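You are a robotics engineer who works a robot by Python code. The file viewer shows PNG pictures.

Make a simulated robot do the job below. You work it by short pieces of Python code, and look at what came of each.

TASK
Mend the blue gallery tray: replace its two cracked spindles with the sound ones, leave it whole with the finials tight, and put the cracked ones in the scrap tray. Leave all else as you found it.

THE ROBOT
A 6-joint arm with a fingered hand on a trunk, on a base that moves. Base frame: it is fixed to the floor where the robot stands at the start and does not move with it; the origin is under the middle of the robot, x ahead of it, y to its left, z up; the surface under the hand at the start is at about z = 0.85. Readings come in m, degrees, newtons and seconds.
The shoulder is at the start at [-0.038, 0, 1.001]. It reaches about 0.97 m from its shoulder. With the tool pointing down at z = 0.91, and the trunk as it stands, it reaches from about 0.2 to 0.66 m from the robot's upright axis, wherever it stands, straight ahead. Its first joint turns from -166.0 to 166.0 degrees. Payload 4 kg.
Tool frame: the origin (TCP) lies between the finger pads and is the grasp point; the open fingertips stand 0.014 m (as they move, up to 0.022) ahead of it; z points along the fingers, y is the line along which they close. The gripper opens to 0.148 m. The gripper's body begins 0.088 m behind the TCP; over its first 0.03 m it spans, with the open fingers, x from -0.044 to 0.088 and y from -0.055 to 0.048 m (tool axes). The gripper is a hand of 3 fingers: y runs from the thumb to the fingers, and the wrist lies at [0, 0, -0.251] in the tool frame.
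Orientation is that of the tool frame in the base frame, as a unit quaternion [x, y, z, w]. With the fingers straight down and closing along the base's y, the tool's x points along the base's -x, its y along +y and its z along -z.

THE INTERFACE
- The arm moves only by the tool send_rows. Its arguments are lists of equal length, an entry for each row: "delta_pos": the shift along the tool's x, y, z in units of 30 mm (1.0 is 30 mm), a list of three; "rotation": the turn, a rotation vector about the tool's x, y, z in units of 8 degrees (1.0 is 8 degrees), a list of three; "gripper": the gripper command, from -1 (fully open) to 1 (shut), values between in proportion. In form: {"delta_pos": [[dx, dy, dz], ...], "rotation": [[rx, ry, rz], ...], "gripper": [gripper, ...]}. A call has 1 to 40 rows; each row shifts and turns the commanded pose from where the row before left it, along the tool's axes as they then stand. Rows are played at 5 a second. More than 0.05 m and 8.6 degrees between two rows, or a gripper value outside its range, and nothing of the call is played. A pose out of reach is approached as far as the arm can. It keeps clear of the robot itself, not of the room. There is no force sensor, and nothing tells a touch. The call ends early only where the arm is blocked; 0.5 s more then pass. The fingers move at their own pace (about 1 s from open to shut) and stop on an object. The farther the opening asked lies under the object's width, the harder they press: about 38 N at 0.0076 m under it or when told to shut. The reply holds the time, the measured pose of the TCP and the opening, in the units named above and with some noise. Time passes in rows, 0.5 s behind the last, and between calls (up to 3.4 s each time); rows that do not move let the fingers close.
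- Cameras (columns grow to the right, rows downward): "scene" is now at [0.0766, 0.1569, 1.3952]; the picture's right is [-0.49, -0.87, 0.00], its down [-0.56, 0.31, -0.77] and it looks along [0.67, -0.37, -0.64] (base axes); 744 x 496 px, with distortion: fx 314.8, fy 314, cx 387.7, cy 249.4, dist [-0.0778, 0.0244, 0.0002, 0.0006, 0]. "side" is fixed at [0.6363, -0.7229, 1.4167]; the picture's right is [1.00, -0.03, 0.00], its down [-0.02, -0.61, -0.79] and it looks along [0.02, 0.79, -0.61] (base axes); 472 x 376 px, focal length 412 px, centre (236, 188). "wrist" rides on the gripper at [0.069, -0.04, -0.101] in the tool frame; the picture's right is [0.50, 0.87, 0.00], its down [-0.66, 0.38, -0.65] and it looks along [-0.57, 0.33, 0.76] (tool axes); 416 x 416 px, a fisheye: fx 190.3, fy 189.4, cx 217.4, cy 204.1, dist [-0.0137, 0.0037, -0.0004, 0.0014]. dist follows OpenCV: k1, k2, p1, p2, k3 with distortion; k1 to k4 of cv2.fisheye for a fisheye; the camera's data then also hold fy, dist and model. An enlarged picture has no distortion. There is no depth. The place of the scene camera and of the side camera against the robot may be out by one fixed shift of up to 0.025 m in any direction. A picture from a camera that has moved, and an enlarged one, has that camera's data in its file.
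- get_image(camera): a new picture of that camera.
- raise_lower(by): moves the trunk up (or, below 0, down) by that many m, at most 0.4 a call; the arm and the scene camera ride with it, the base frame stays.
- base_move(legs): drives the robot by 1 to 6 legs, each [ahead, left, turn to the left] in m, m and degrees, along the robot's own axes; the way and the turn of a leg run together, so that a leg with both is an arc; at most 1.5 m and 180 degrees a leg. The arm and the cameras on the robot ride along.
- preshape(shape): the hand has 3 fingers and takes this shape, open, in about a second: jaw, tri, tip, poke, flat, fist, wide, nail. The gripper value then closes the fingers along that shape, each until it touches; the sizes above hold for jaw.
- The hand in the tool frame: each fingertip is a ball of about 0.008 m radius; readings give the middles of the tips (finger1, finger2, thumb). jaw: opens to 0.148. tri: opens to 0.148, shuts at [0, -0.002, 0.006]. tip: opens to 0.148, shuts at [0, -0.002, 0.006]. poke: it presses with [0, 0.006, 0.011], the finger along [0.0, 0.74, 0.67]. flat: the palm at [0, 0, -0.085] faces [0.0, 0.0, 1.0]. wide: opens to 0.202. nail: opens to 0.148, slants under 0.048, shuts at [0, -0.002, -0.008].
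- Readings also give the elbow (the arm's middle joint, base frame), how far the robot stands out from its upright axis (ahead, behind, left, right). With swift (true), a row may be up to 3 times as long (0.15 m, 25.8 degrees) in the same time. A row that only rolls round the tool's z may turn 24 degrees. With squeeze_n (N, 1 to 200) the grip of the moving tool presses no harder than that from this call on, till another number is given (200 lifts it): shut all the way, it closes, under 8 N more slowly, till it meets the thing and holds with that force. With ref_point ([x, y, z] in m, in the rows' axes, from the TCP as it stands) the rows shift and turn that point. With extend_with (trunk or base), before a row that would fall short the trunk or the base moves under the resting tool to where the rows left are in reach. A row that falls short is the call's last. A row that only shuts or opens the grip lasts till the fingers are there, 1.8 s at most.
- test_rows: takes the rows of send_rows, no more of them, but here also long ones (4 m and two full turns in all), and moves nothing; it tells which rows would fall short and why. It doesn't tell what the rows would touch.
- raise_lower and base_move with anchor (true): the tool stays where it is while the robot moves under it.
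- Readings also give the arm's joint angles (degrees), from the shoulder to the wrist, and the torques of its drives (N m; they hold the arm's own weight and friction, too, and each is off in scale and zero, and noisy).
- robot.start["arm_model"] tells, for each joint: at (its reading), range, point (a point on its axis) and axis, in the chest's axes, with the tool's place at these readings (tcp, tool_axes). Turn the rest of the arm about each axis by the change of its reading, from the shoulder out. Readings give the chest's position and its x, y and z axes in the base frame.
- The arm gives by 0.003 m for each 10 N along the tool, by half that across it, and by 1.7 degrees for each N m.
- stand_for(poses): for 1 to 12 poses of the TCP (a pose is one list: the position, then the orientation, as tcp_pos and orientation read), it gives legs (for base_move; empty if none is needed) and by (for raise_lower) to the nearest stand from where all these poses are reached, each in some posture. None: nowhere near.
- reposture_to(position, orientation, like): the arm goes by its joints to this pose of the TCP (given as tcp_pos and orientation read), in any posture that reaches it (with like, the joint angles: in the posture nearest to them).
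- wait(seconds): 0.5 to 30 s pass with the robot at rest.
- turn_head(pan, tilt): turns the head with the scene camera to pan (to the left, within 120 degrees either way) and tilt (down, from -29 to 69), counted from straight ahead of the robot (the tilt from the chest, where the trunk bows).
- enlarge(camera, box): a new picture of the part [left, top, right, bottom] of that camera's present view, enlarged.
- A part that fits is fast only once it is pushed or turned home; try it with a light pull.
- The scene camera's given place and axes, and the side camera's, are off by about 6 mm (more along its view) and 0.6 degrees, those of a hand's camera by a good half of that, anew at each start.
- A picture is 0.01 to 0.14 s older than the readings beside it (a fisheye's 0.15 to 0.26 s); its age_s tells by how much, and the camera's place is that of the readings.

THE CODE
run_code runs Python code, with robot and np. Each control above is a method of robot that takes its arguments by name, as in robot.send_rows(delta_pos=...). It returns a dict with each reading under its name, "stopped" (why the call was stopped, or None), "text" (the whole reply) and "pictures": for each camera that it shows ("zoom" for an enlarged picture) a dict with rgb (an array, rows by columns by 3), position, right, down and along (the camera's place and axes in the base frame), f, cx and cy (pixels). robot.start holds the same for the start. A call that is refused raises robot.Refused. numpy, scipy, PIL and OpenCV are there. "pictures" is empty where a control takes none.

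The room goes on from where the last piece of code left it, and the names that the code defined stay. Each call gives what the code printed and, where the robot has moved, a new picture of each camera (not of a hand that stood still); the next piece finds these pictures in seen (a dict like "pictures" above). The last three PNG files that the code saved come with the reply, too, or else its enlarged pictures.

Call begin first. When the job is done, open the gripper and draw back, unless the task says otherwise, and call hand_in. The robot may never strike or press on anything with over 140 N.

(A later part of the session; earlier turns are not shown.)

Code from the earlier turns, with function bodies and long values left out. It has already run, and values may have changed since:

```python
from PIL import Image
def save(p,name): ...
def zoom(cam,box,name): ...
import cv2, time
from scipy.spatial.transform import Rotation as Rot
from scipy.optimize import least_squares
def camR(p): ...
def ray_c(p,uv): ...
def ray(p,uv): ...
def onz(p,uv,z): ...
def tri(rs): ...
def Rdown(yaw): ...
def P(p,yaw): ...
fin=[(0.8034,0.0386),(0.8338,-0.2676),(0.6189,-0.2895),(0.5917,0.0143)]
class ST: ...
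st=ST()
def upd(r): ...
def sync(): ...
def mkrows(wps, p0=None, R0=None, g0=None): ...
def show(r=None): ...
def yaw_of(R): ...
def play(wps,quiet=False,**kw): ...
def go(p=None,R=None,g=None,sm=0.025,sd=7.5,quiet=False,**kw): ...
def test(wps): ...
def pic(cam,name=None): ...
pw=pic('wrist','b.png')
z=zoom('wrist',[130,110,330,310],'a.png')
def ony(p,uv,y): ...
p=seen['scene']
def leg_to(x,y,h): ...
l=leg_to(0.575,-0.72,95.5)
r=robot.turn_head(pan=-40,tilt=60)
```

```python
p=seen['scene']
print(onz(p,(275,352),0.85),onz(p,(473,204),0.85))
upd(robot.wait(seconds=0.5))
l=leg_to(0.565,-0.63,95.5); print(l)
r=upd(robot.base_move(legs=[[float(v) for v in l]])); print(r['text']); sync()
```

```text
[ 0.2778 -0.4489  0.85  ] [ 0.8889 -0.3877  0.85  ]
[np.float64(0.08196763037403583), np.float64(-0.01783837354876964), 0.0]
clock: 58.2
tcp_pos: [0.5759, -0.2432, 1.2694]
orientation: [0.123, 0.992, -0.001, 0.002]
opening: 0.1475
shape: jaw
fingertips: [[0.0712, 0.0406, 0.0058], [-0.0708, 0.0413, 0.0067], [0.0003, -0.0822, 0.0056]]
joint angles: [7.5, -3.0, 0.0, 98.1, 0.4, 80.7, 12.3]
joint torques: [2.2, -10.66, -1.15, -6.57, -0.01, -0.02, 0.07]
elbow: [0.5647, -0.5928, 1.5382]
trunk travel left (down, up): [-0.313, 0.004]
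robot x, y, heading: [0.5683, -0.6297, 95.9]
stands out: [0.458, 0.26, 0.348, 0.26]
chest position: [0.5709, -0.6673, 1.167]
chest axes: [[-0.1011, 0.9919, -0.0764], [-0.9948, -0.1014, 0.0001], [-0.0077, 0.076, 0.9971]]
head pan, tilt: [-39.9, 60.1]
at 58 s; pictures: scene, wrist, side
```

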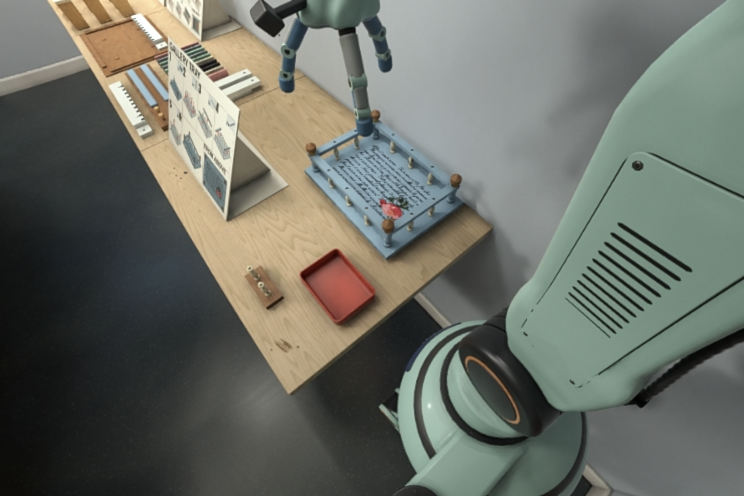

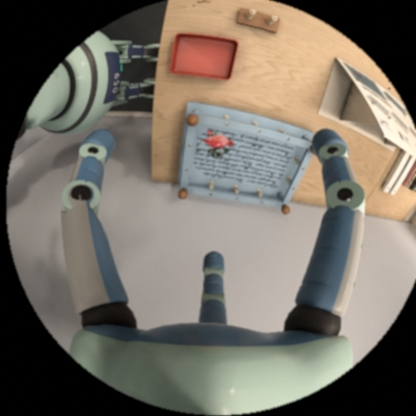

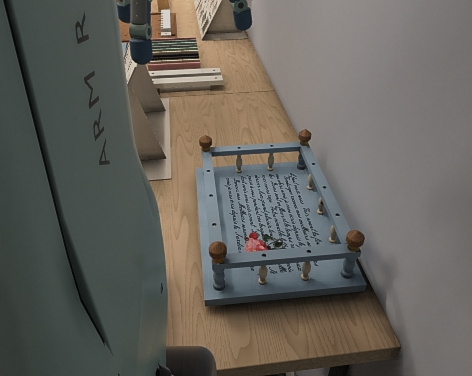

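```python
p=seen['wrist']
print(onz(p,(121,70),0.85),onz(p,(120,85),0.85),onz(p,(156,75),0.85),onz(p,(152,180),0.85))
upd(robot.wait(seconds=0.5)); print(st.r['robot x, y, heading'])
r=upd(robot.base_move(legs=[[0.04,0,0]])); print(r['text']); sync()
r=robot.turn_head(pan=-35,tilt=52)
p=pic('wrist')
z=zoom('wrist',[80,20,200,140],'a.png')
```

```text
[ 0.5411 -0.5271  0.85  ] [ 0.5858 -0.5236  0.85  ] [ 0.5467 -0.4208  0.85  ] [ 0.8899 -0.3882  0.85  ]
[0.5683, -0.6294, 95.9]
clock: 60.2
tcp_pos: [0.572, -0.2062, 1.2695]
orientation: [0.123, 0.992, -0.001, 0.002]
opening: 0.1475
shape: jaw
fingertips: [[0.0712, 0.0406, 0.0058], [-0.0708, 0.0413, 0.0067], [0.0003, -0.0822, 0.0056]]
joint angles: [7.5, -3.0, 0.0, 98.1, 0.4, 80.7, 12.3]
joint torques: [2.11, -10.13, -0.74, -6.83, 0.02, 0.07, 0.0]
elbow: [0.5641, -0.5543, 1.5395]
trunk travel left (down, up): [-0.313, 0.004]
robot x, y, heading: [0.5632, -0.5857, 95.8]
stands out: [0.456, 0.26, 0.348, 0.26]
chest position: [0.5671, -0.6294, 1.1669]
chest axes: [[-0.1012, 0.992, -0.0751], [-0.9948, -0.1015, 0.0], [-0.0076, 0.0747, 0.9972]]
head pan, tilt: [-39.9, 60.1]
at 61 s; pictures: scene, wrist, side, a.png
```

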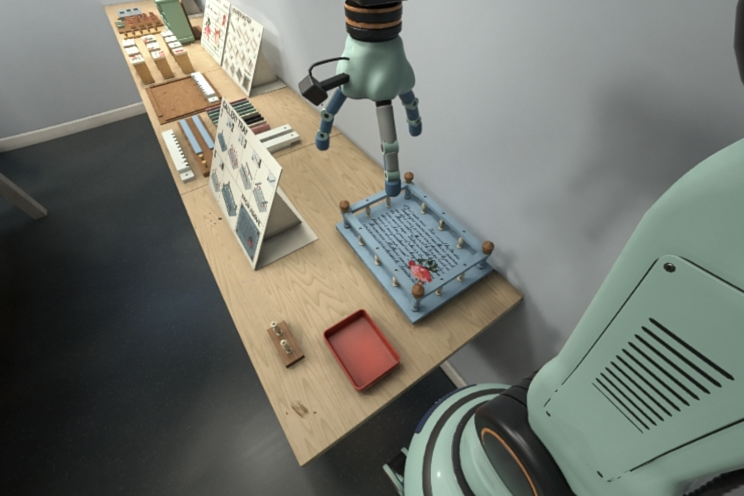

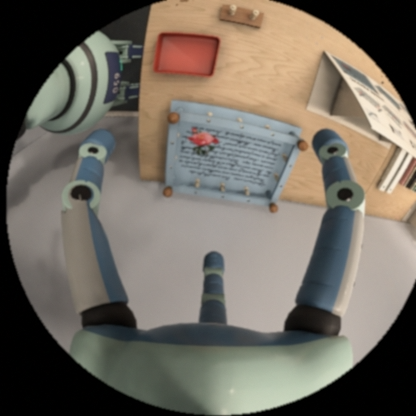

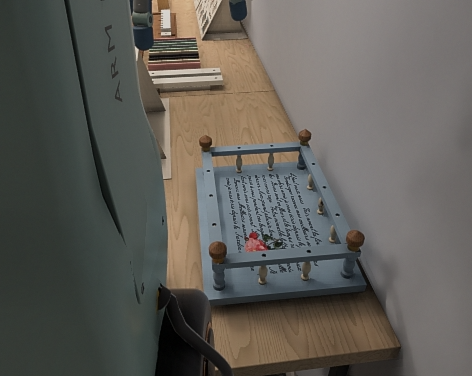

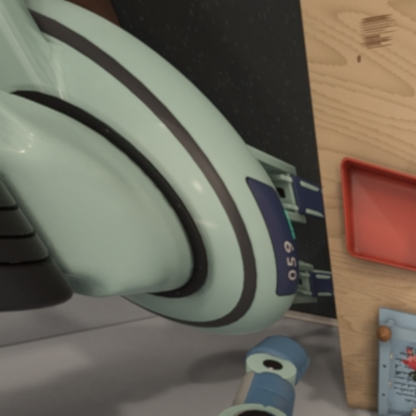

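```python
go([0.68,-0.14,1.08],Rdown(-24))
log=[]
for i in range(6):
    r=upd(robot.wait(seconds=0.5))
    rr=robot.get_image(camera='wrist'); p=rr['pictures']['wrist']
    print(r['tcp_pos'],r['orientation'],p['position'],p['right'],p['along'],r['chest position'], rr.get('tcp_pos'))
    z=robot.enlarge(camera='wrist',box=[180,120,260,200])['pictures']['zoom']; log.append(z)
g0=cv2.cvtColor(log[0]['rgb'],cv2.COLOR_RGB2GRAY).astype(np.float32)
for z in log: print(cv2.phaseCorrelate(g0,cv2.cvtColor(z['rgb'],cv2.COLOR_RGB2GRAY).astype(np.float32)),z['f'],z['position'],z['along'])
save(log[0],'a.png')
```

```text
t 63.8 p [ 0.6822 -0.1396  1.0792] err mm [ 2.2  0.4 -0.8] rot err [-0.31  0.18 -0.01] yaw -24.0 op 0.1475 q [20.8, 17.3, 0.0, 104.2, 2.1, 54.7, 7.9] tau [2.62, -16.5, -1.08, -5.85, -0.05, 0.0, 0.09]  
[0.6822, -0.1396, 1.0794] [0.208, 0.978, -0.002, -0.001] [ 0.6021 -0.148   1.181 ] [-0.104   0.9946 -0.0008] [ 0.649   0.0673 -0.7578] [0.5676, -0.6298, 1.1684] None
[0.6822, -0.1396, 1.0794] [0.208, 0.978, -0.002, -0.001] [ 0.6021 -0.148   1.181 ] [-0.104   0.9946 -0.0008] [ 0.649   0.0673 -0.7578] [0.5677, -0.6298, 1.1684] None
[0.6822, -0.1396, 1.0794] [0.208, 0.978, -0.002, -0.001] [ 0.6022 -0.148   1.181 ] [-0.104   0.9946 -0.0008] [ 0.649   0.0673 -0.7578] [0.5677, -0.6298, 1.1684] None
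[0.6822, -0.1396, 1.0794] [0.208, 0.978, -0.002, -0.001] [ 0.6022 -0.148   1.181 ] [-0.104   0.9946 -0.0008] [ 0.649   0.0673 -0.7578] [0.5677, -0.6298, 1.1684] None
[0.6822, -0.1396, 1.0794] [0.208, 0.978, -0.002, -0.001] [ 0.6022 -0.148   1.181 ] [-0.104   0.9946 -0.0008] [ 0.649   0.0673 -0.7578] [0.5677, -0.6298, 1.1684] None
[0.6822, -0.1396, 1.0794] [0.208, 0.978, -0.002, -0.001] [ 0.6022 -0.148   1.181 ] [-0.104   0.9946 -0.0008] [ 0.649   0.0673 -0.7578] [0.5677, -0.6298, 1.1684] None
((0.0, 0.0), 0.9999999999993442) 894.5 [ 0.6021 -0.148   1.181 ] [ 0.649   0.0673 -0.7578]
((0.24287529257063056, 0.1903503220086975), 0.993969652387831) 894.5 [ 0.6021 -0.148   1.181 ] [ 0.649   0.0673 -0.7578]
((0.20712105463613284, 0.1804573706653514), 0.9967975695764414) 894.5 [ 0.6022 -0.148   1.181 ] [ 0.649   0.0673 -0.7578]
((0.20024923441289388, 0.22120330862404103), 0.9959019456871252) 894.5 [ 0.6022 -0.148   1.181 ] [ 0.649   0.0673 -0.7578]
((0.21901941558709836, 0.2102632293788531), 0.9901059051600013) 894.5 [ 0.6022 -0.148   1.181 ] [ 0.649   0.0673 -0.7578]
((0.2115769757655812, 0.22391525931575984), 0.9957913968134646) 894.5 [ 0.6022 -0.148   1.181 ] [ 0.649   0.0673 -0.7578]
at 67 s; pictures: scene, wrist, side, a.png
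```

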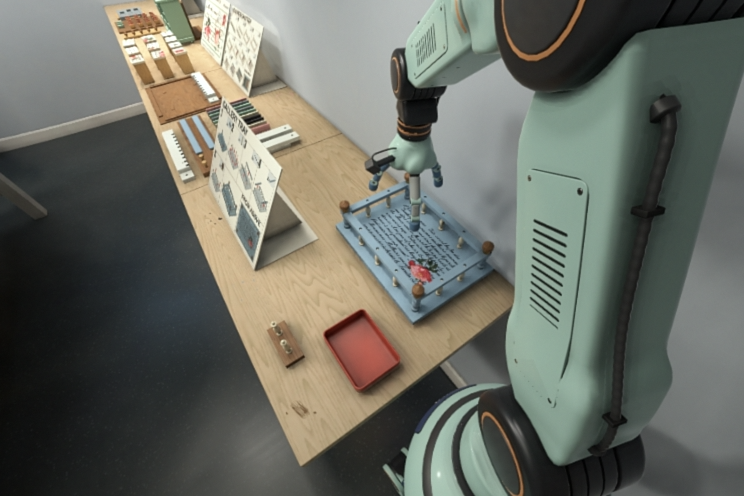

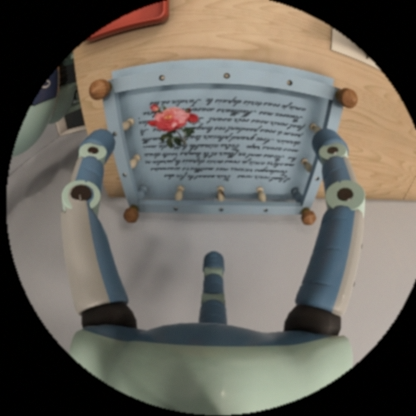

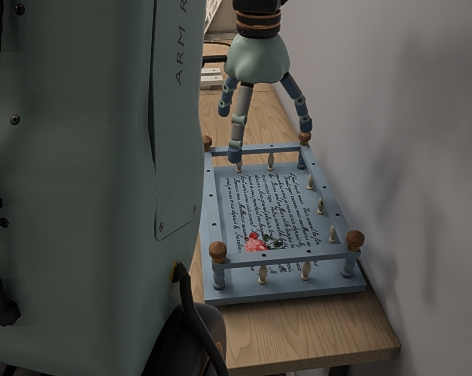

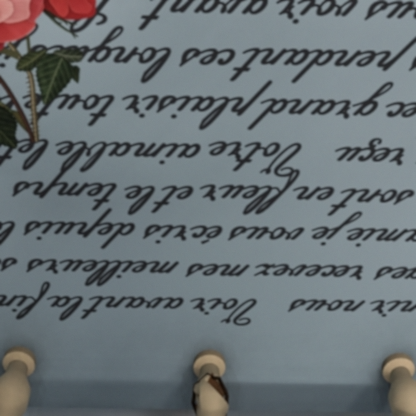

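```python
def proj(p,X):
    X=np.atleast_2d(np.array(X,float)); c=(X-np.array(p['position']))@camR(p)
    K=np.array([[p['f'],0,p['cx']],[0,p.get('fy',p['f']),p['cy']],[0,0,1]])
    if 'dist' in p and 'fish' in str(p.get('model','')):
        r_=np.hypot(c[:,0],c[:,1]); th=np.arctan2(r_,c[:,2]); k=p['dist']
        td=th*(1+k[0]*th**2+k[1]*th**4+k[2]*th**6+k[3]*th**8)
        n=c[:,:2]*(td/np.maximum(r_,1e-12))[:,None]
        uv=n*[K[0,0],K[1,1]]+[K[0,2],K[1,2]]
    elif 'dist' in p:
        uv=cv2.projectPoints(c.reshape(-1,1,3),np.zeros(3),np.zeros(3),K,np.array(p['dist'],float))[0].reshape(-1,2)
    else:
        uv=c[:,:2]/c[:,2:]*[K[0,0],K[1,1]]+[K[0,2],K[1,2]]
    return uv[0] if len(uv)==1 else uv
def zbox(p,X,half,asp=1.0):
    u,v=proj(p,X); H,W=p['rgb'].shape[:2]
    hu,hv=half*asp,half
    u=min(max(u,hu),W-hu); v=min(max(v,hv),H-hv)
    return [int(round(u-hu)),int(round(v-hv)),int(round(u-hu))+int(2*hu),int(round(v-hv))+int(2*hv)]
def zat(cam,X,half,full=None):
    full=full or pic(cam)
    H,W=full['rgb'].shape[:2]
    z=robot.enlarge(camera=cam,box=zbox(full,X,half,W/H))['pictures']['zoom']
    z['full']=full; z['cam']=cam
    return z
TC=np.array([0.712,-0.126,0.875]); U=np.array([0.995,0.098,0]); V=np.array([-0.098,0.995,0])
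views=[]
def capture():
    upd(robot.wait(seconds=0.5))
    f=pic('wrist'); zs=[]
    for du in (-0.04,0.04):
        for dv in (-0.08,0,0.08):
            X=TC+du*U+dv*V; uv=proj(f,X)
            if np.hypot(uv[0]-217,uv[1]-204)<185 and uv[1]<300: zs.append(zat('wrist',X,50,f))
    fz={}
    for i,(x,y) in enumerate(fin):
        uv=proj(f,(x,y,0.96))
        if np.hypot(uv[0]-217,uv[1]-204)<185 and uv[1]<310: fz[i]=zat('wrist',(x,y,0.96),35,f)
    views.append(dict(full=f,zs=zs,fz=fz,p=st.p.copy(),R=st.R,r=st.r,cp=st.cp.copy(),cR=st.cR))
capture()
for p_,y_ in [([0.70,-0.20,1.05],20),([0.70,-0.22,1.05],65),([0.68,-0.16,1.06],110),([0.70,-0.12,1.05],140),([0.70,-0.05,1.05],0),([0.72,-0.06,1.05],-60),([0.70,-0.08,1.05],-110),([0.69,-0.14,1.06],-160),([0.72,-0.12,1.04],-24)]:
    go(p_,Rdown(y_)); capture()
print([(len(v['zs']),list(v['fz'])) for v in views])
```

```text
t 69.0 p [ 0.7014 -0.1998  1.0501] err mm [1.4 0.2 0.1] rot err [0.   0.   0.04] yaw 20.0 op 0.1475 q [25.5, 13.2, 0.0, 116.9, 2.7, 46.0, -41.6] tau [2.21, -14.45, -0.82, -5.29, 0.02, 0.13, 0.06]  
t 71.1 p [ 0.6994 -0.2187  1.0488] err mm [-0.6  1.3 -1.2] rot err [ 0.1   0.06 -0.  ] yaw 65.0 op 0.1475 q [26.4, 10.9, 0.0, 120.2, 3.0, 45.0, -87.6] tau [2.38, -14.11, -0.85, -4.42, -0.05, 0.03, 0.04]  
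t 73.4 p [ 0.6799 -0.1588  1.06  ] err mm [-0.1  1.2  0. ] rot err [ 0.04  0.25 -0.05] yaw 110.0 op 0.1475 q [21.3, 16.4, 0.0, 109.5, 2.3, 50.1, -126.9] tau [2.84, -15.24, -1.33, -5.89, 0.02, -0.07, 0.05]  
t 75.0 p [ 0.6996 -0.118   1.0488] err mm [-0.4  2.  -1.2] rot err [-0.28  0.23 -0.13] yaw 139.9 op 0.1475 q [22.3, 23.0, 0.0, 100.9, 2.3, 52.4, -157.7] tau [1.82, -17.58, -0.78, -6.31, -0.06, -0.08, 0.06]  
t 79.8 p [ 0.7023 -0.0477  1.0501] err mm [2.3 2.3 0.1] rot err [-0.23  0.    0.  ] yaw -0.0 op 0.1475 q [20.3, 32.1, 0.0, 84.7, 1.7, 59.3, -15.2] tau [2.94, -20.37, -0.91, -6.26, 0.01, 0.02, 0.04]  
t 82.3 p [ 0.7202 -0.0594  1.0495] err mm [ 0.2  0.6 -0.5] rot err [ 0.21  0.14 -0.26] yaw -60.3 op 0.1475 q [22.4, 31.4, 0.0, 86.2, 2.1, 58.3, 42.5] tau [2.52, -20.35, -0.95, -6.34, 0.04, 0.1, 0.05]  
t 84.6 p [ 0.7013 -0.0802  1.0502] err mm [ 1.3 -0.2  0.2] rot err [-0.07  0.09 -0.2 ] yaw -110.2 op 0.1475 q [21.0, 27.9, 0.0, 92.3, 1.9, 55.9, 94.0] tau [2.14, -20.21, -0.81, -5.63, 0.01, 0.03, 0.02]  
t 86.8 p [ 0.6903 -0.1371  1.0588] err mm [ 0.3  2.9 -1.2] rot err [0.23 0.04 0.04] yaw -160.0 op 0.1475 q [21.8, 19.3, 0.0, 105.2, 2.3, 51.3, 142.7] tau [2.42, -16.03, -0.93, -6.26, -0.08, 0.03, 0.02]  
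t 91.5 p [ 0.7188 -0.119   1.0374] err mm [-1.2  1.  -2.6] rot err [-0.14 -0.09 -0.01] yaw -24.0 op 0.1475 q [24.3, 24.6, 0.0, 100.4, 2.1, 51.3, 4.2] tau [2.82, -18.52, -1.26, -5.42, 0.04, -0.01, 0.06]  
[(6, [0, 1, 2, 3]), (6, [0, 1, 2, 3]), (6, [0, 1, 2, 3]), (6, [0, 2, 3]), (6, [0, 2, 3]), (6, [0, 1, 3]), (6, [0, 1, 2]), (6, [0, 1, 2, 3]), (6, [1, 2, 3]), (6, [0, 1])]
at 92 s; pictures: scene, wrist, side, 203_zoom.png, 204_zoom.png, 205_zoom.png
```

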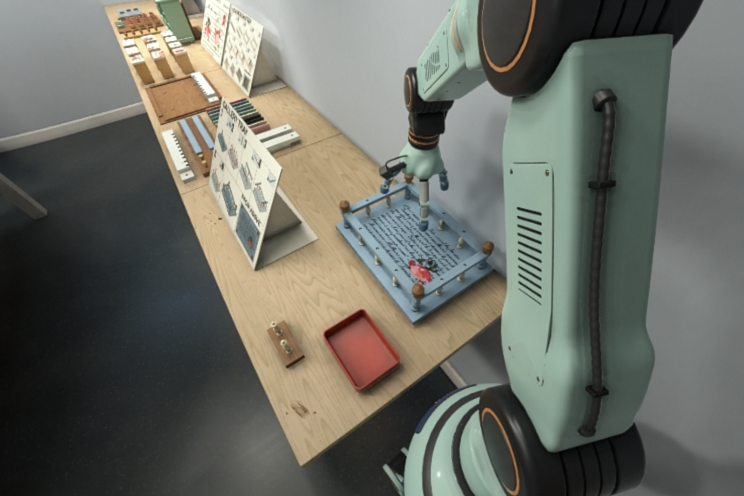

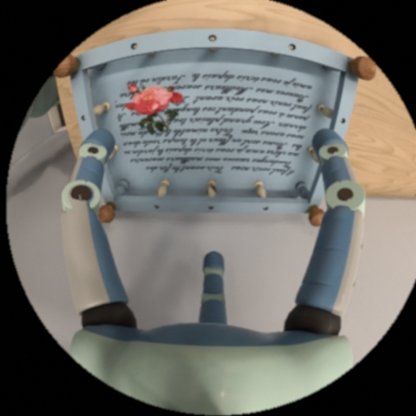

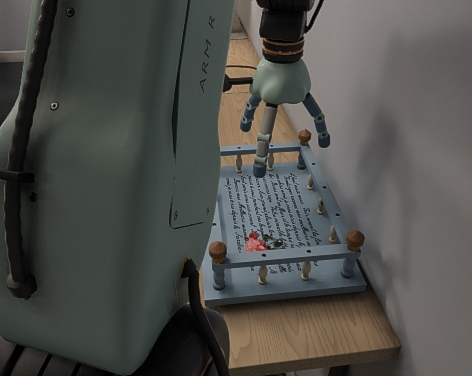

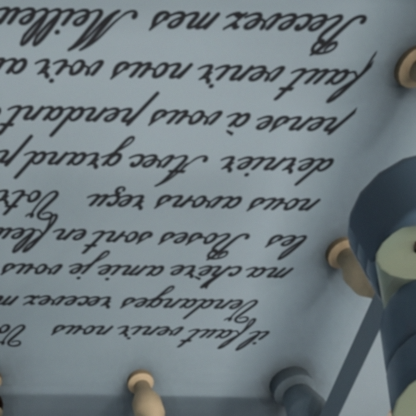

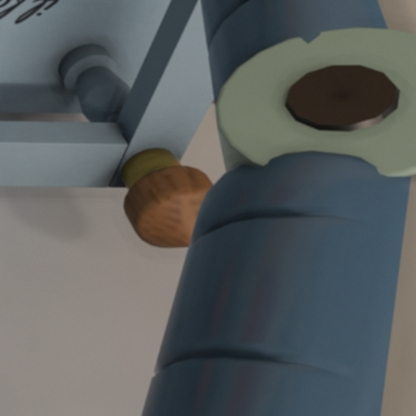

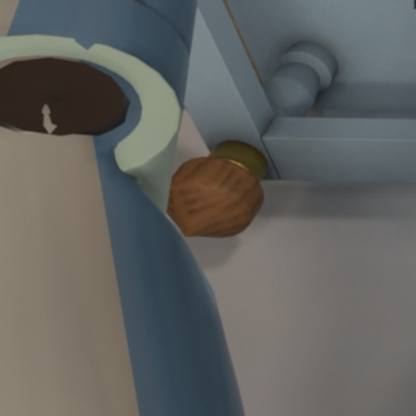

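```python
RES=0.00025; HU,HV=0.11,0.16
gu,gv=np.meshgrid(np.arange(-HU,HU,RES),np.arange(HV,-HV,-RES))
def plane_pts(zp): return (TC*[1,1,0]+[0,0,zp])+gu[...,None]*U+gv[...,None]*V
def rectify(z,zp=0.875):
    X=plane_pts(zp).reshape(-1,3); c=(X-np.array(z['position']))@camR(z)
    uv=c[:,:2]/np.maximum(c[:,2:],1e-6)*z['f']+[z['cx'],z['cy']]
    uv=uv.reshape(gu.shape+(2,)).astype(np.float32)
    im=cv2.remap(z['rgb'],uv[...,0],uv[...,1],cv2.INTER_CUBIC)
    H,W=z['rgb'].shape[:2]
    m=(uv[...,0]>3)&(uv[...,0]<W-4)&(uv[...,1]>3)&(uv[...,1]<H-4)
    w=np.where(m,1/(1+np.hypot(uv[...,0]-W/2,uv[...,1]-H/2)),0)
    return im,w
def mosaic(zs,zp=0.875):
    out=np.zeros(gu.shape+(3,),np.uint8); W=np.zeros(gu.shape)
    for z in zs:
        im,w=rectify(z,zp); k=w>W; out[k]=im[k]; W[k]=w[k]
    return out,W>0
for v in views: v['mos'],v['mask']=mosaic(v['zs'])
Image.fromarray(np.hstack([views[i]['mos'] for i in (0,3,7)])).resize((1320,640)).save('a.png')
print({a:b for a,b in views[0]['zs'][0].items() if a not in('rgb','full')})
```

```text
{'position': array([ 0.6022, -0.148 ,  1.181 ]), 'right': array([-0.104 ,  0.9946, -0.0008]), 'down': array([0.7537, 0.0794, 0.6525]), 'along': array([ 0.649 ,  0.0673, -0.7578]), 'f': 506.4, 'cx': 367.5, 'cy': 524.8, 'age_s': 0.223, 'cam': 'wrist'}
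at 92 s; pictures: a.png
```

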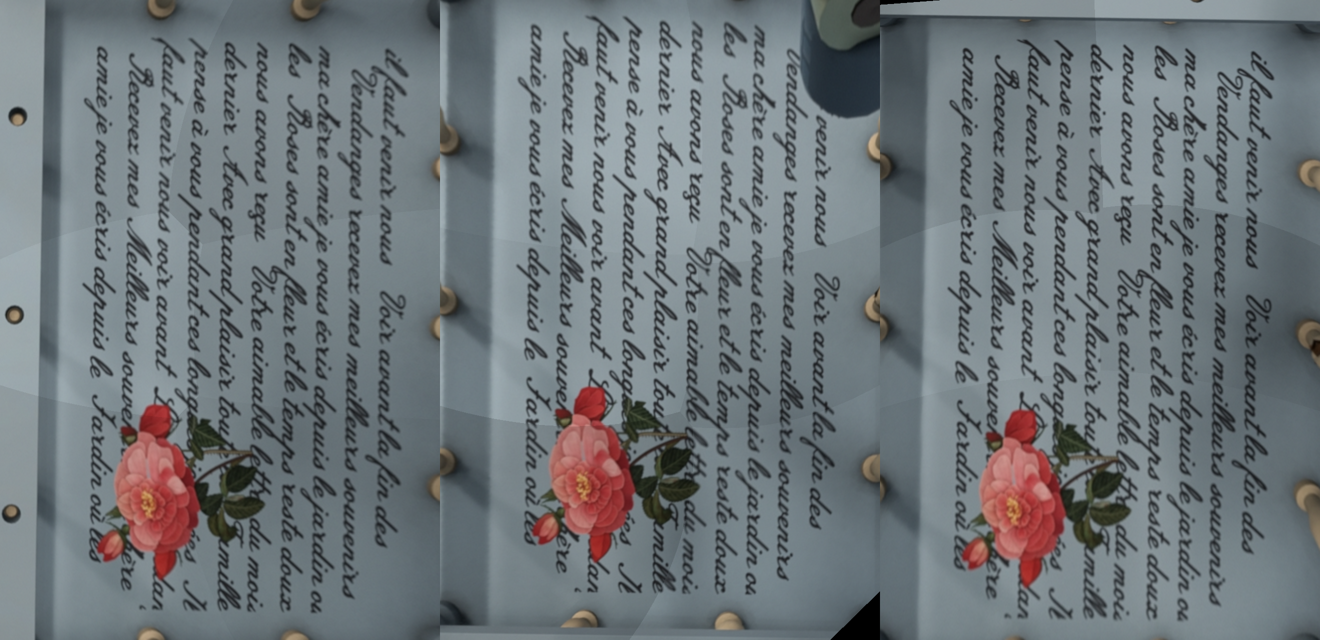

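```python
sift=cv2.SIFT_create(4000); bf=cv2.BFMatcher()
def feats(mos,mask):
    g=cv2.cvtColor(mos,cv2.COLOR_RGB2GRAY)
    m=cv2.erode(mask.astype(np.uint8),np.ones((15,15)))
    kp,de=sift.detectAndCompute(g,m); return np.array([k.pt for k in kp]),de
def px2X(pts,zp=0.875):
    return (TC*[1,1,0]+[0,0,zp])+(-HU+pts[:,0:1]*RES)*U+(HV-pts[:,1:2]*RES)*V
def match(a,b,thr=2.0):
    ms=bf.knnMatch(a[1],b[1],k=2); ms=[m for m,n in ms if m.distance<0.75*n.distance]
    ia=np.array([m.queryIdx for m in ms]); ib=np.array([m.trainIdx for m in ms])
    H,inl=cv2.findHomography(a[0][ia],b[0][ib],cv2.RANSAC,thr); k=inl.ravel()>0
    return ia[k],ib[k]
for v in views:
    v['ft']=feats(v['mos'],v['mask'])
    X=px2X(v['ft'][0]); f=v['full']; d=(X-f['position'])@camR(f); v['dc']=d/np.linalg.norm(d,axis=1)[:,None]
pairs=[]
for i in range(len(views)):
    for j in range(i+1,len(views)):
        ia,ib=match(views[i]['ft'],views[j]['ft']); s=np.random.RandomState(0).permutation(len(ia))[:150]
        pairs.append((i,j,ia[s],ib[s]))
print([len(p[2]) for p in pairs])
def pose_of(v,he,e=None):
    f=v['full']; Rc=camR(f)
    R=Rc@Rot.from_rotvec(he[3:6]).as_matrix(); o=np.array(f['position'])+Rc@he[:3]
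    if e is not None:
        Re=Rot.from_rotvec(e[3:]).as_matrix(); o=v['p']+Re@(o-v['p'])+e[:3]; R=Re@R
    return o,R
def hit(o,R,dc,zp):
    d=dc@R.T; return o+d*((zp-o[2])/d[:,2])[:,None]
def res(x,free):
    he=x[:6]; zp=x[6]; out=[]
    E=x[7:].reshape(-1,6) if free else [None]*len(views)
    Ps=[pose_of(v,he,e) for v,e in zip(views,E)]
    for i,j,ia,ib in pairs:
        out.append((hit(*Ps[i],views[i]['dc'][ia],zp)-hit(*Ps[j],views[j]['dc'][ib],zp))[:,:2].ravel()/0.0005)
    if free: out.append((E/[.0005,.0005,.0005,.002,.002,.002]).ravel())
    return np.concatenate(out)
x0=np.r_[np.zeros(6),0.875]
s=least_squares(res,x0,args=(False,),x_scale=0.001); print(s.x, 'rms mm',np.sqrt(np.mean(s.fun**2))*0.5)
s2=least_squares(res,np.r_[s.x,np.zeros(6*len(views))],args=(True,),x_scale=0.001); print(s2.x[:7],'rms mm',np.sqrt(np.mean(s2.fun**2))*0.5)
E=s2.x[7:].reshape(-1,6)
for v,e in zip(views,E): print(np.round(e[:3]*1000,2),np.round(np.degrees(e[3:]),2),' reading-cmd',np.round((v['p']-v['cp'])*1000,1),np.round((v['R']*v['cR'].inv()).as_rotvec(degrees=True),2))
```

```text
[150, 150, 150, 150, 150, 150, 150, 150, 150, 150, 150, 150, 150, 150, 150, 150, 150, 150, 150, 150, 150, 150, 150, 150, 150, 150, 150, 150, 150, 150, 150, 150, 150, 150, 150, 150, 150, 150, 150, 150, 150, 150, 150, 150, 150]
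[ 0.0035  0.1035 -0.1181  0.0112  0.0066 -0.0098  1.0355] rms mm 1.0534388550584537
[ 0.002  -0.0206  0.0251  0.0075  0.0099 -0.0059  0.8488] rms mm 0.10863132320305818
[ 0.38 -0.09 -0.2 ] [-0.03 -0.01 -0.02]  reading-cmd [ 2.2  0.4 -0.6] [-0.2   0.16 -0.01]
[-1.08  0.31  0.03] [-0.07  0.12  0.03]  reading-cmd [0.9 0.1 0.2] [ 0.    0.   -0.08]
[0.65 0.32 1.4 ] [ 0.07 -0.08  0.02]  reading-cmd [-0.5  0.8 -1. ] [ 0.1   0.06 -0.16]
[ 0.26  0.42 -0.86] [ 0.05 -0.01 -0.08]  reading-cmd [0.1 1.2 0. ] [ 0.04  0.25 -0.05]
[-0.81 -0.69  0.62] [-0.14  0.08  0.12]  reading-cmd [-0.7  2.  -1.2] [-0.07  0.15 -0.24]
[ 0.32 -0.41  0.39] [-0.03 -0.1  -0.04]  reading-cmd [2.4 2.2 0.1] [-0.23  0.    0.11]
[ 0.12 -0.39  0.6 ] [ 0.1   0.04 -0.04]  reading-cmd [ 0.2  0.7 -0.6] [ 0.06  0.1  -0.1 ]
[-0.7   0.27 -1.17] [ 0.02  0.09 -0.06]  reading-cmd [ 1.3 -0.3  0.3] [ 0.07 -0.09  0.05]
[ 1.03  0.12 -0.06] [-0.11  0.    0.05]  reading-cmd [ 0.3  3.3 -1.3] [0.21 0.15 0.28]
[-0.16  0.14 -0.74] [-0.02  0.05  0.02]  reading-cmd [-1.2  1.  -2.5] [-0.25 -0.06 -0.24]
at 92 s; pictures: none, as the robot has not moved
```

```python
for v in views[:10]:
    f=v['full']; print(v['R'].inv().apply(np.array(f['position'])-v['p']), (v['R'].inv()*Rot.from_matrix(camR(f))).as_rotvec(degrees=True))
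def tilt(ax,a): return Rot.from_rotvec(np.array(ax)*np.radians(a))
for p_,R_ in [([0.74,-0.12,1.06],tilt(V,-28)*Rdown(-24)),([0.70,-0.05,1.06],tilt(U,28)*Rdown(-24)),([0.70,-0.19,1.07],tilt(U,-25)*Rdown(-24)),([0.74,-0.14,1.06],tilt(V,-28)*Rdown(60))]:
    print(test([(p_,R_,None,0.025,7.5)]))
    go(p_,R_); capture()
go([0.70,-0.14,1.08],Rdown(-24))
```

```text
[ 0.0698 -0.0407 -0.1013] [-37.1077 -21.2726  57.3974]
[ 0.0676 -0.0408 -0.0999] [-37.0779 -21.4386  57.3553]
[ 0.0685 -0.0411 -0.1004] [-37.0362 -21.2065  57.4096]
[ 0.0689 -0.0402 -0.1009] [-36.9192 -21.2924  57.3291]
[ 0.0703 -0.0409 -0.1005] [-36.8596 -21.3855  57.4088]
[ 0.0699 -0.0407 -0.0998] [-37.0102 -21.3033  57.4599]
[ 0.0699 -0.0396 -0.0999] [-37.0486 -21.3502  57.3548]
[ 0.069  -0.04   -0.1013] [-37.0931 -21.3589  57.3624]
[ 0.0677 -0.0391 -0.1005] [-37.0189 -21.2892  57.5138]
[ 0.0674 -0.0397 -0.1024] [-37.0635 -21.3677  57.254 ]
every row is in reach
fingertips at the last pose, as now bent (base frame): [[0.7, -0.052, 1.034], [0.815, -0.111, 1.092], [0.715, -0.193, 1.034]]
t 93.2 p [ 0.741  -0.1183  1.0588] err mm [ 1.   1.7 -1.2] rot err [-0.03 -0.05 -0.04] yaw -21.1 op 0.1475 q [13.3, 21.1, 0.0, 107.7, -37.5, 46.7, 42.9] tau [2.39, -17.32, -0.95, -5.06, -0.3, 0.06, 0.04]  
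every row is in reach
fingertips at the last pose, as now bent (base frame): [[0.653, 0.012, 1.087], [0.782, -0.038, 1.054], [0.666, -0.113, 1.02]]
t 95.4 p [ 0.6993 -0.0481  1.0597] err mm [-0.7  1.9 -0.3] rot err [ 0.02 -0.14 -0.07] yaw -27.2 op 0.1475 q [25.1, 19.4, 0.0, 110.9, 34.0, 23.4, -23.5] tau [2.8, -16.86, -1.03, -5.42, 0.18, -0.17, 0.06]  
every row is in reach
fingertips at the last pose, as now bent (base frame): [[0.653, -0.132, 1.033], [0.782, -0.183, 1.063], [0.667, -0.26, 1.093]]
t 97.8 p [ 0.7016 -0.1912  1.0666] err mm [ 1.6 -1.2 -3.4] rot err [ 0.12 -0.24 -0.18] yaw -26.7 op 0.1475 q [20.1, 27.1, 0.0, 94.8, -7.1, 77.5, 12.6] tau [2.36, -18.45, -0.97, -5.54, -0.07, 0.47, 0.07]  
every row is in reach
fingertips at the last pose, as now bent (base frame): [[0.681, -0.179, 1.018], [0.742, -0.057, 1.057], [0.807, -0.181, 1.084]]
t 101.1 p [ 0.7394 -0.1401  1.0599] err mm [-0.6 -0.1 -0.1] rot err [-0.33  0.02  0.12] yaw 56.8 op 0.1475 q [13.5, 18.6, 0.0, 111.8, -38.3, 45.6, -40.4] tau [2.17, -16.7, -1.03, -4.81, -0.31, 0.11, 0.05]  
t 104.4 p [ 0.6998 -0.1407  1.0777] err mm [-0.2 -0.7 -2.3] rot err [ 0.31 -0.18 -0.37] yaw -24.4 op 0.1475 q [22.8, 17.8, 0.0, 103.9, 1.9, 54.1, 6.2] tau [2.76, -16.66, -0.68, -5.6, 0.06, 0.03, 0.0]
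at 104 s; pictures: scene, wrist, side, 252_zoom.png, 253_zoom.png, 254_zoom.png
```

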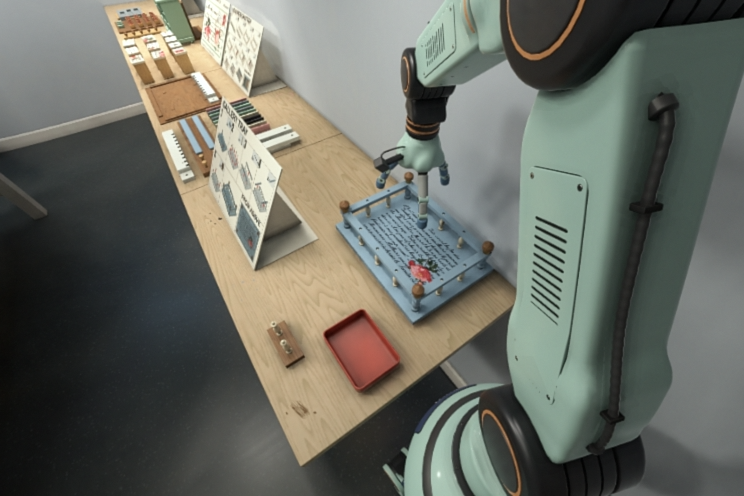

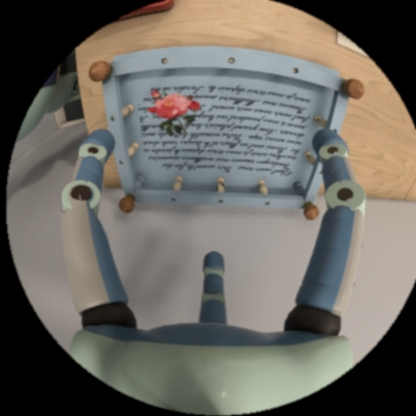

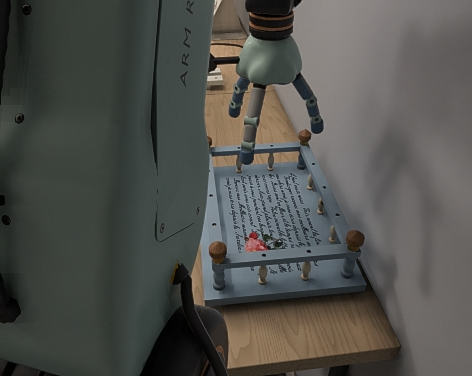

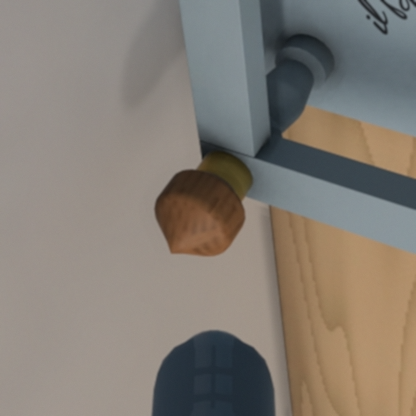

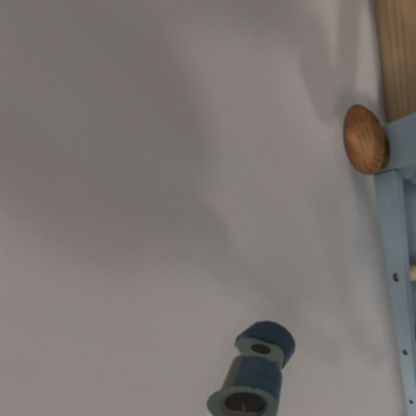

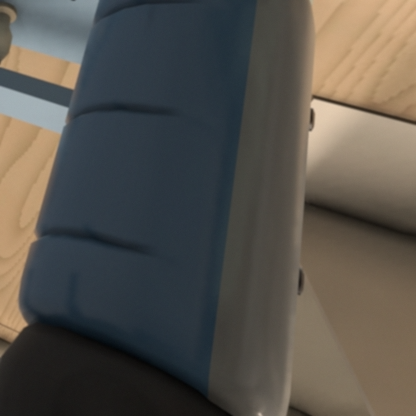

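```python
for v in views:
    if 'dc' in v: continue
    v['mos'],v['mask']=mosaic(v['zs'])
    v['ft']=feats(v['mos'],v['mask'])
    X=px2X(v['ft'][0]); f=v['full']; d=(X-f['position'])@camR(f); v['dc']=d/np.linalg.norm(d,axis=1)[:,None]
pairs=[]
for i in range(len(views)):
    for j in range(i+1,len(views)):
        try: ia,ib=match(views[i]['ft'],views[j]['ft'],1.5)
        except Exception as ex: continue
        if len(ia)<40: continue
        s=np.random.RandomState(0).permutation(len(ia))[:80]
        pairs.append((i,j,ia[s],ib[s]))
print(len(pairs))
Rn=Rot.from_matrix(np.array([(v['R'].inv()*Rot.from_matrix(camR(v['full']))).as_matrix() for v in views])).mean()
tn=np.array([0.069,-0.040,-0.101])
print(Rn.as_matrix().T)
def tool_from_pic(f):
    R=Rot.from_matrix(camR(f))*Rn.inv(); return np.array(f['position'])-R.apply(tn),R
def unpack(x):
    tc=tn+x[:3]; Rc=Rn*Rot.from_rotvec(x[3:6]); zp=x[6]; E=x[7:].reshape(-1,6)
    T=[(v['cp']+e[:3],Rot.from_rotvec(e[3:])*v['cR']) for v,e in zip(views,E)]
    return tc,Rc,zp,T
def res2(x):
    tc,Rc,zp,T=unpack(x); out=[]
    Ps=[(p+R.apply(tc),(R*Rc).as_matrix()) for p,R in T]
    for i,j,ia,ib in pairs:
        out.append((hit(*Ps[i],views[i]['dc'][ia],zp)-hit(*Ps[j],views[j]['dc'][ib],zp))[:,:2].ravel()/0.0005)
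    for v,(p,R) in zip(views,T):
        p2,R2=tool_from_pic(v['full'])
        out+= [(p-v['p'])/0.0007,(R*v['R'].inv()).as_rotvec()/0.002,(p-p2)/0.0007,(R*R2.inv()).as_rotvec()/0.002]
    out.append(x[:3]/0.004)
    return np.concatenate(out)
s3=least_squares(res2,np.r_[np.zeros(6),0.875,np.zeros(6*len(views))],x_scale=0.001,loss='soft_l1',f_scale=2)
tc,Rc,ZP,T=unpack(s3.x); print(s3.x[:7],tc,'rms',np.sqrt(np.mean(s3.fun**2))*0.5)
J=s3.jac; print('sd',np.sqrt(np.diag(np.linalg.inv(J.T@J)))[:7])
for v,(p,R) in zip(views,T):
    p2,R2=tool_from_pic(v['full']); v['tp'],v['tR']=p,R
    print('true-cmd',np.round((p-v['cp'])*1000,1),np.round((R*v['cR'].inv()).as_rotvec(degrees=True),2),'true-read',np.round((p-v['p'])*1000,1),np.round((R*v['R'].inv()).as_rotvec(degrees=True),2),'true-cam',np.round((p-p2)*1000,1),np.round((R*R2.inv()).as_rotvec(degrees=True),2))
```

```text
91
[[ 0.4997  0.8662 -0.0005]
 [-0.6555  0.3777 -0.654 ]
 [-0.5663  0.3271  0.7565]]
[ 0.0001  0.0024  0.0025  0.0073  0.0073 -0.0023  0.8795] [ 0.0691 -0.0376 -0.0985] rms 0.10431133240551979
sd [0.0004 0.0003 0.0006 0.0005 0.0011 0.0012 0.0012]
true-cmd [ 1.4  0.5 -0.2] [-0.14  0.14 -0.02] true-read [-0.8  0.1  0.4] [ 0.06 -0.02 -0.01] true-cam [ 0.1  0.1 -0. ] [-0.05  0.04 -0.02]
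true-cmd [ 0.9  0.4 -0.5] [-0.03  0.01 -0.06] true-read [-0.   0.3 -0.7] [-0.03  0.01  0.02] true-cam [-1.8  0.4  0.2] [-0.1   0.12  0.03]
true-cmd [ 0.3  1.1 -0.1] [ 0.12  0.07 -0.14] true-read [0.8 0.3 0.9] [0.03 0.01 0.03] true-cam [-0.2  0.4  1.5] [ 0.06 -0.12  0.01]
true-cmd [ 0.3  1.7 -0.9] [ 0.05  0.18 -0.07] true-read [ 0.2  0.5 -0.9] [ 0.01 -0.07 -0.02] true-cam [-0.   0.4 -0.6] [ 0.05 -0.   -0.07]
true-cmd [ 0.1  1.1 -1. ] [-0.11  0.1  -0.18] true-read [ 0.8 -0.9  0.2] [-0.04 -0.04  0.06] true-cam [-0.9 -1.   0.8] [-0.12  0.06  0.12]
true-cmd [ 1.9  1.  -0.5] [-0.23 -0.03  0.  ] true-read [-0.5 -1.2 -0.6] [ 0.   -0.03 -0.11] true-cam [ 0.4 -0.6  0.6] [-0.05 -0.06 -0.04]
true-cmd [ 0.3  1.3 -0.8] [ 0.13  0.1  -0.12] true-read [ 0.1  0.6 -0.2] [ 0.08  0.   -0.02] true-cam [ 0.1 -0.3  0.8] [ 0.1   0.06 -0.04]
true-cmd [ 0.8 -0.1 -0.2] [-0.   -0.04  0.  ] true-read [-0.5  0.2 -0.5] [-0.07  0.06 -0.05] true-cam [-0.6  0.4 -1. ] [ 0.02  0.1  -0.06]
true-cmd [ 0.5  2.3 -1.7] [0.05 0.11 0.22] true-read [ 0.2 -1.  -0.4] [-0.15 -0.04 -0.06] true-cam [1.1 0.2 0.1] [-0.1   0.03  0.05]
true-cmd [ 0.1  0.7 -1.6] [-0.3  -0.08 -0.11] true-read [ 1.3 -0.3  0.9] [-0.05 -0.01  0.13] true-cam [-0.4  0.  -0.6] [-0.03  0.07  0.02]
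true-cmd [ 1.2  1.4 -1.4] [ 0.04 -0.13 -0.14] true-read [ 0.1  0.2 -0. ] [ 0.07 -0.08 -0.1 ] true-cam [-0.5 -0.7  0.4] [ 0.11 -0.09  0.09]
true-cmd [ 0.1  1.8 -1.1] [ 0.   -0.15 -0.04] true-read [ 0.7 -0.2 -0.5] [-0.02 -0.01  0.03] true-cam [-0.6 -0.2  0.8] [ 0.08 -0.03  0.02]
true-cmd [ 1.3 -0.6 -3.2] [ 0.11 -0.14 -0.09] true-read [-0.1  0.2  0.2] [-0.01  0.09  0.09] true-cam [-0.2 -0.2 -1. ] [-0.    0.03 -0.04]
true-cmd [-0.2  0.9 -1.1] [-0.32 -0.16 -0.08] true-read [ 0.4  1.  -0.9] [-0.09 -0.06 -0.03] true-cam [0.6 0.9 0.2] [ 0.09 -0.03 -0.01]
at 104 s; pictures: none, as the robot has not moved
```

```python
def fix(z,p,R):
    f=z.get('full',z); Rt=(R*Rc).as_matrix()@(camR(f).T@camR(z))
    q=dict(z); q['position']=p+R.apply(tc); q['right'],q['down'],q['along']=Rt[:,0],Rt[:,1],Rt[:,2]
    return q
MAPX=[];MAPD=[]
for v in views:
    v['tz']=[fix(z,v['tp'],v['tR']) for z in v['zs']]; v['tf']=fix(v['full'],v['tp'],v['tR'])
    v['tmos'],v['tmask']=mosaic(v['tz'],ZP)
stack=np.array([np.where(v['tmask'][...,None],v['tmos'].astype(np.float32)/np.median(v['tmos'][400:800,300:600]),np.nan) for v in views])
REF=np.nan_to_num(np.nanmedian(stack,0)); REF=np.clip(REF*140,0,255).astype(np.uint8)
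mm=np.zeros(REF.shape[:2],bool); mm[40:1240,90:800]=True
REFFT=feats(REF,mm); print(len(REFFT[0]))
Image.fromarray(REF).save('a.png')
def ortho(p,c,zp,hu,hv,res=0.0004,U_=U,V_=V):
    a,b=np.meshgrid(np.arange(-hu,hu,res),np.arange(hv,-hv,-res))
    X=(np.array([c[0],c[1],zp]))+a[...,None]*U_+b[...,None]*V_
    uv=proj(p,X.reshape(-1,3)).reshape(a.shape+(2,)).astype(np.float32)
    return cv2.remap(p['rgb'],uv[...,0],uv[...,1],cv2.INTER_CUBIC)
ims=[]
for i in range(4):
    row=[]
    for v in views:
        if i in v['fz']: row.append(cv2.resize(v['fz'][i]['rgb'],(160,160)))
        else: row.append(np.zeros((160,160,3),np.uint8))
    ims.append(np.hstack(row))
im=np.vstack(ims); Image.fromarray(np.vstack([im[:,:1120],im[:,1120:]])).save('b.png')
```

```text
3364
at 104 s; pictures: a.png, b.png
```

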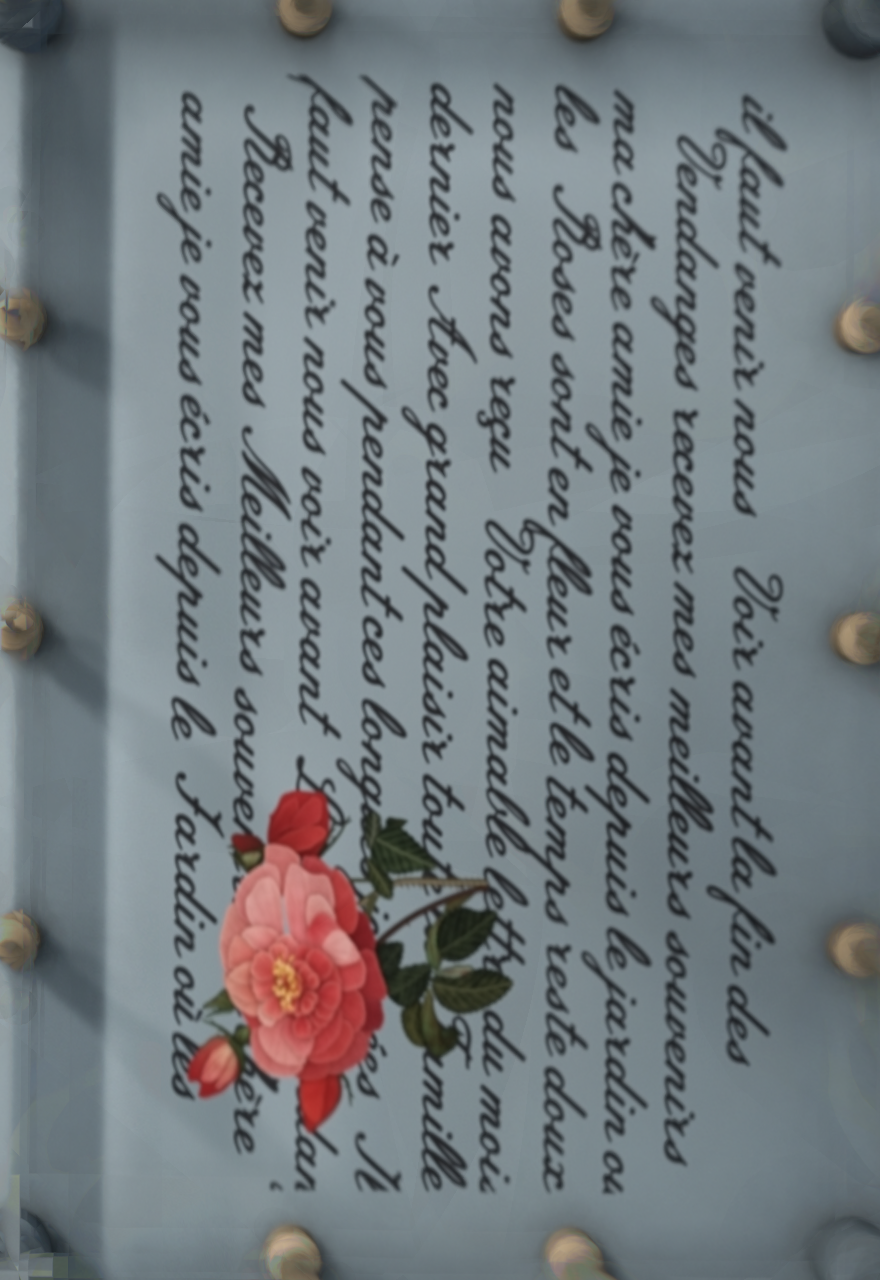

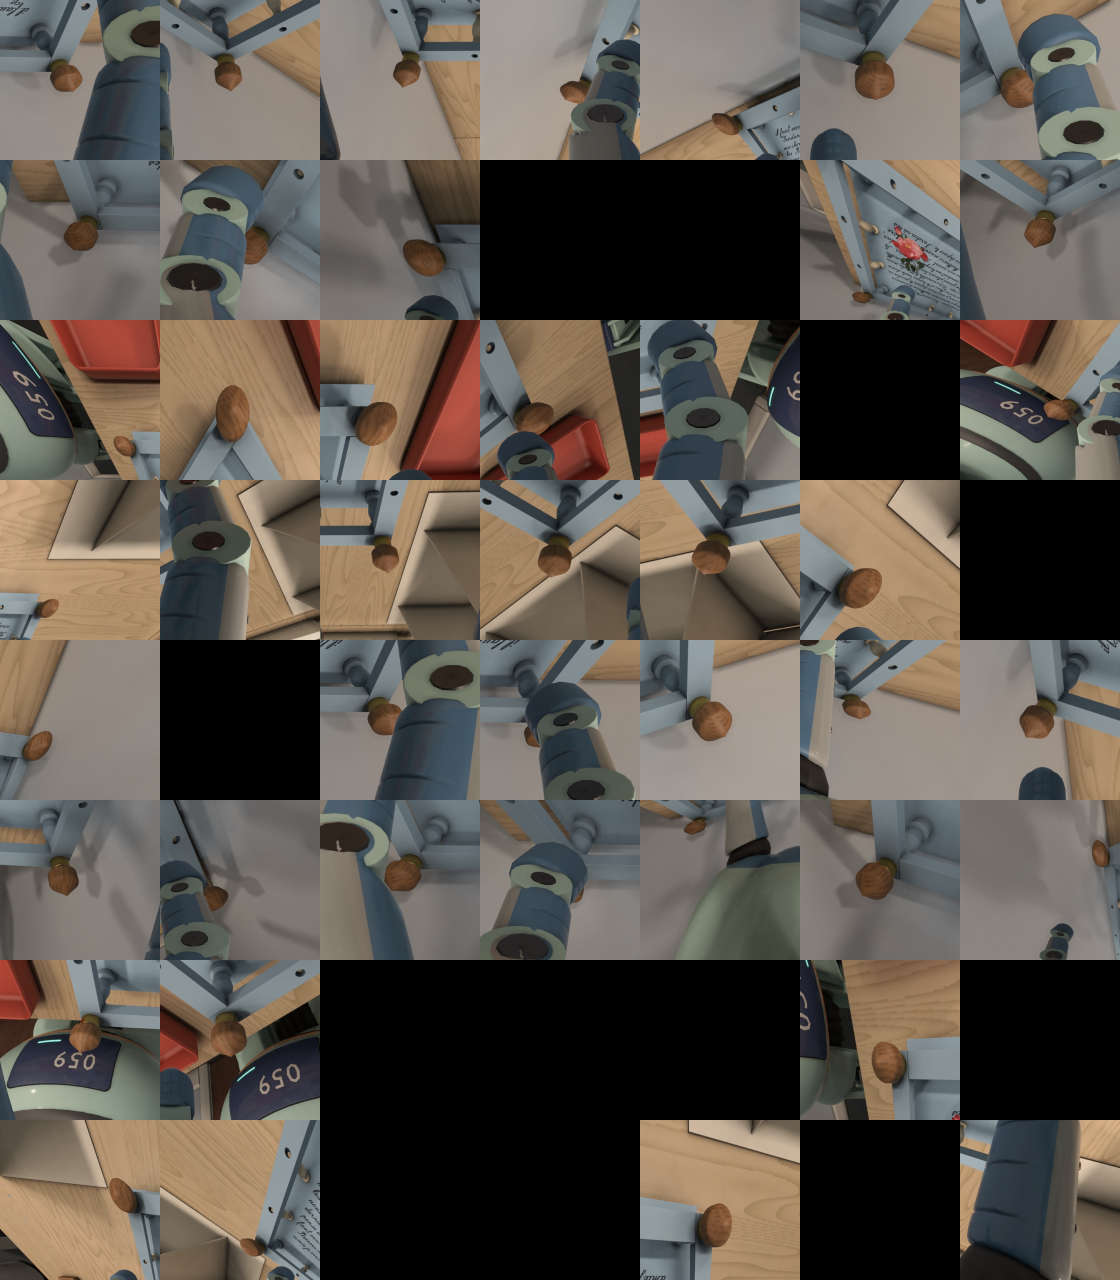

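```python
pp=np.array([(18,318),(16,629),(12,940),(864,327),(860,638),(856,950),(305,10),(586,13),(293,1254),(574,1257)],float)
mod=np.array([(-1,.5),(-1,0),(-1,-.5),(1,.5),(1,0),(1,-.5),(-1/3,1),(1/3,1),(-1/3,-1),(1/3,-1)])
Xs=px2X(pp,ZP)
def f_(x):
    c,s=np.cos(x[2]),np.sin(x[2]); m=mod*x[3:5]
    return (np.c_[x[0]+c*m[:,0]-s*m[:,1],x[1]+s*m[:,0]+c*m[:,1]]-Xs[:,:2]).ravel()
s=least_squares(f_,[0.71,-0.12,0.1,0.1,0.15]); print(s.x,np.degrees(s.x[2]),np.abs(s.fun).max())
C0=np.array([s.x[0],s.x[1],0]); A0=float(np.degrees(s.x[2])); AU,AV=s.x[3:5]
Ut=np.array([np.cos(s.x[2]),np.sin(s.x[2]),0]); Vt=np.array([-Ut[1],Ut[0],0]); Z=np.array([0,0,1.])
def W(u,v,z): return C0+u*Ut+v*Vt+z*Z
def Tr(X): X=np.array(X)-C0; return np.array([X@Ut,X@Vt,X[2]])
CORN=[(AU,AV),(AU,-AV),(-AU,-AV),(-AU,AV)]
from PIL import ImageDraw
def elev(p,c,z0,z1,hw=0.025,res=0.00015,grid=True):
    # picture on the upright plane through c that faces the camera
    d=np.array(c[:2])-np.array(p['position'][:2]); d/=np.linalg.norm(d); rgt=np.array([d[1],-d[0],0])
    a,b=np.meshgrid(np.arange(-hw,hw,res),np.arange(z1,z0,-res))
    X=np.array([c[0],c[1],0])+a[...,None]*rgt+b[...,None]*Z
    uv=proj(p,X.reshape(-1,3)).reshape(a.shape+(2,)).astype(np.float32)
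    im=Image.fromarray(cv2.remap(p['rgb'],uv[...,0],uv[...,1],cv2.INTER_CUBIC))
    if grid:
        dr=ImageDraw.Draw(im)
        for zz in np.arange(np.ceil(z0*100)/100,z1,0.01):
            y=(z1-zz)/res; dr.line([(0,y),(14,y)],fill=(255,255,0)); dr.text((16,y-5),'%.2f'%zz,fill=(255,255,0))
            for aa in np.arange(-0.02,0.021,0.01):
                x=(aa+hw)/res; dr.line([(x-2,y),(x+2,y)],fill=(0,255,0)); dr.line([(x,y-2),(x,y+2)],fill=(0,255,0))
        el=np.degrees(np.arctan2(p['position'][2]-(z0+z1)/2,np.linalg.norm(np.array(c[:2])-np.array(p['position'][:2]))))
        dr.text((60,2),'el %.0f az %.0f'%(el,np.degrees(np.arctan2(d[1],d[0]))),fill=(255,0,0))
    return np.array(im)
ims=[]
for vi,i in [(2,0),(13,0),(2,3),(8,2)]:
    v=views[vi]; ims.append(elev(fix(v['fz'][i],v['tp'],v['tR']),W(*CORN[i],0),0.87,1.0))
Image.fromarray(np.hstack(ims)).save('a.png')
```

```text
[ 0.7114 -0.1244  0.0878  0.1056  0.1555] 5.031476245480813 0.0004430711434609824
at 104 s; pictures: a.png
```

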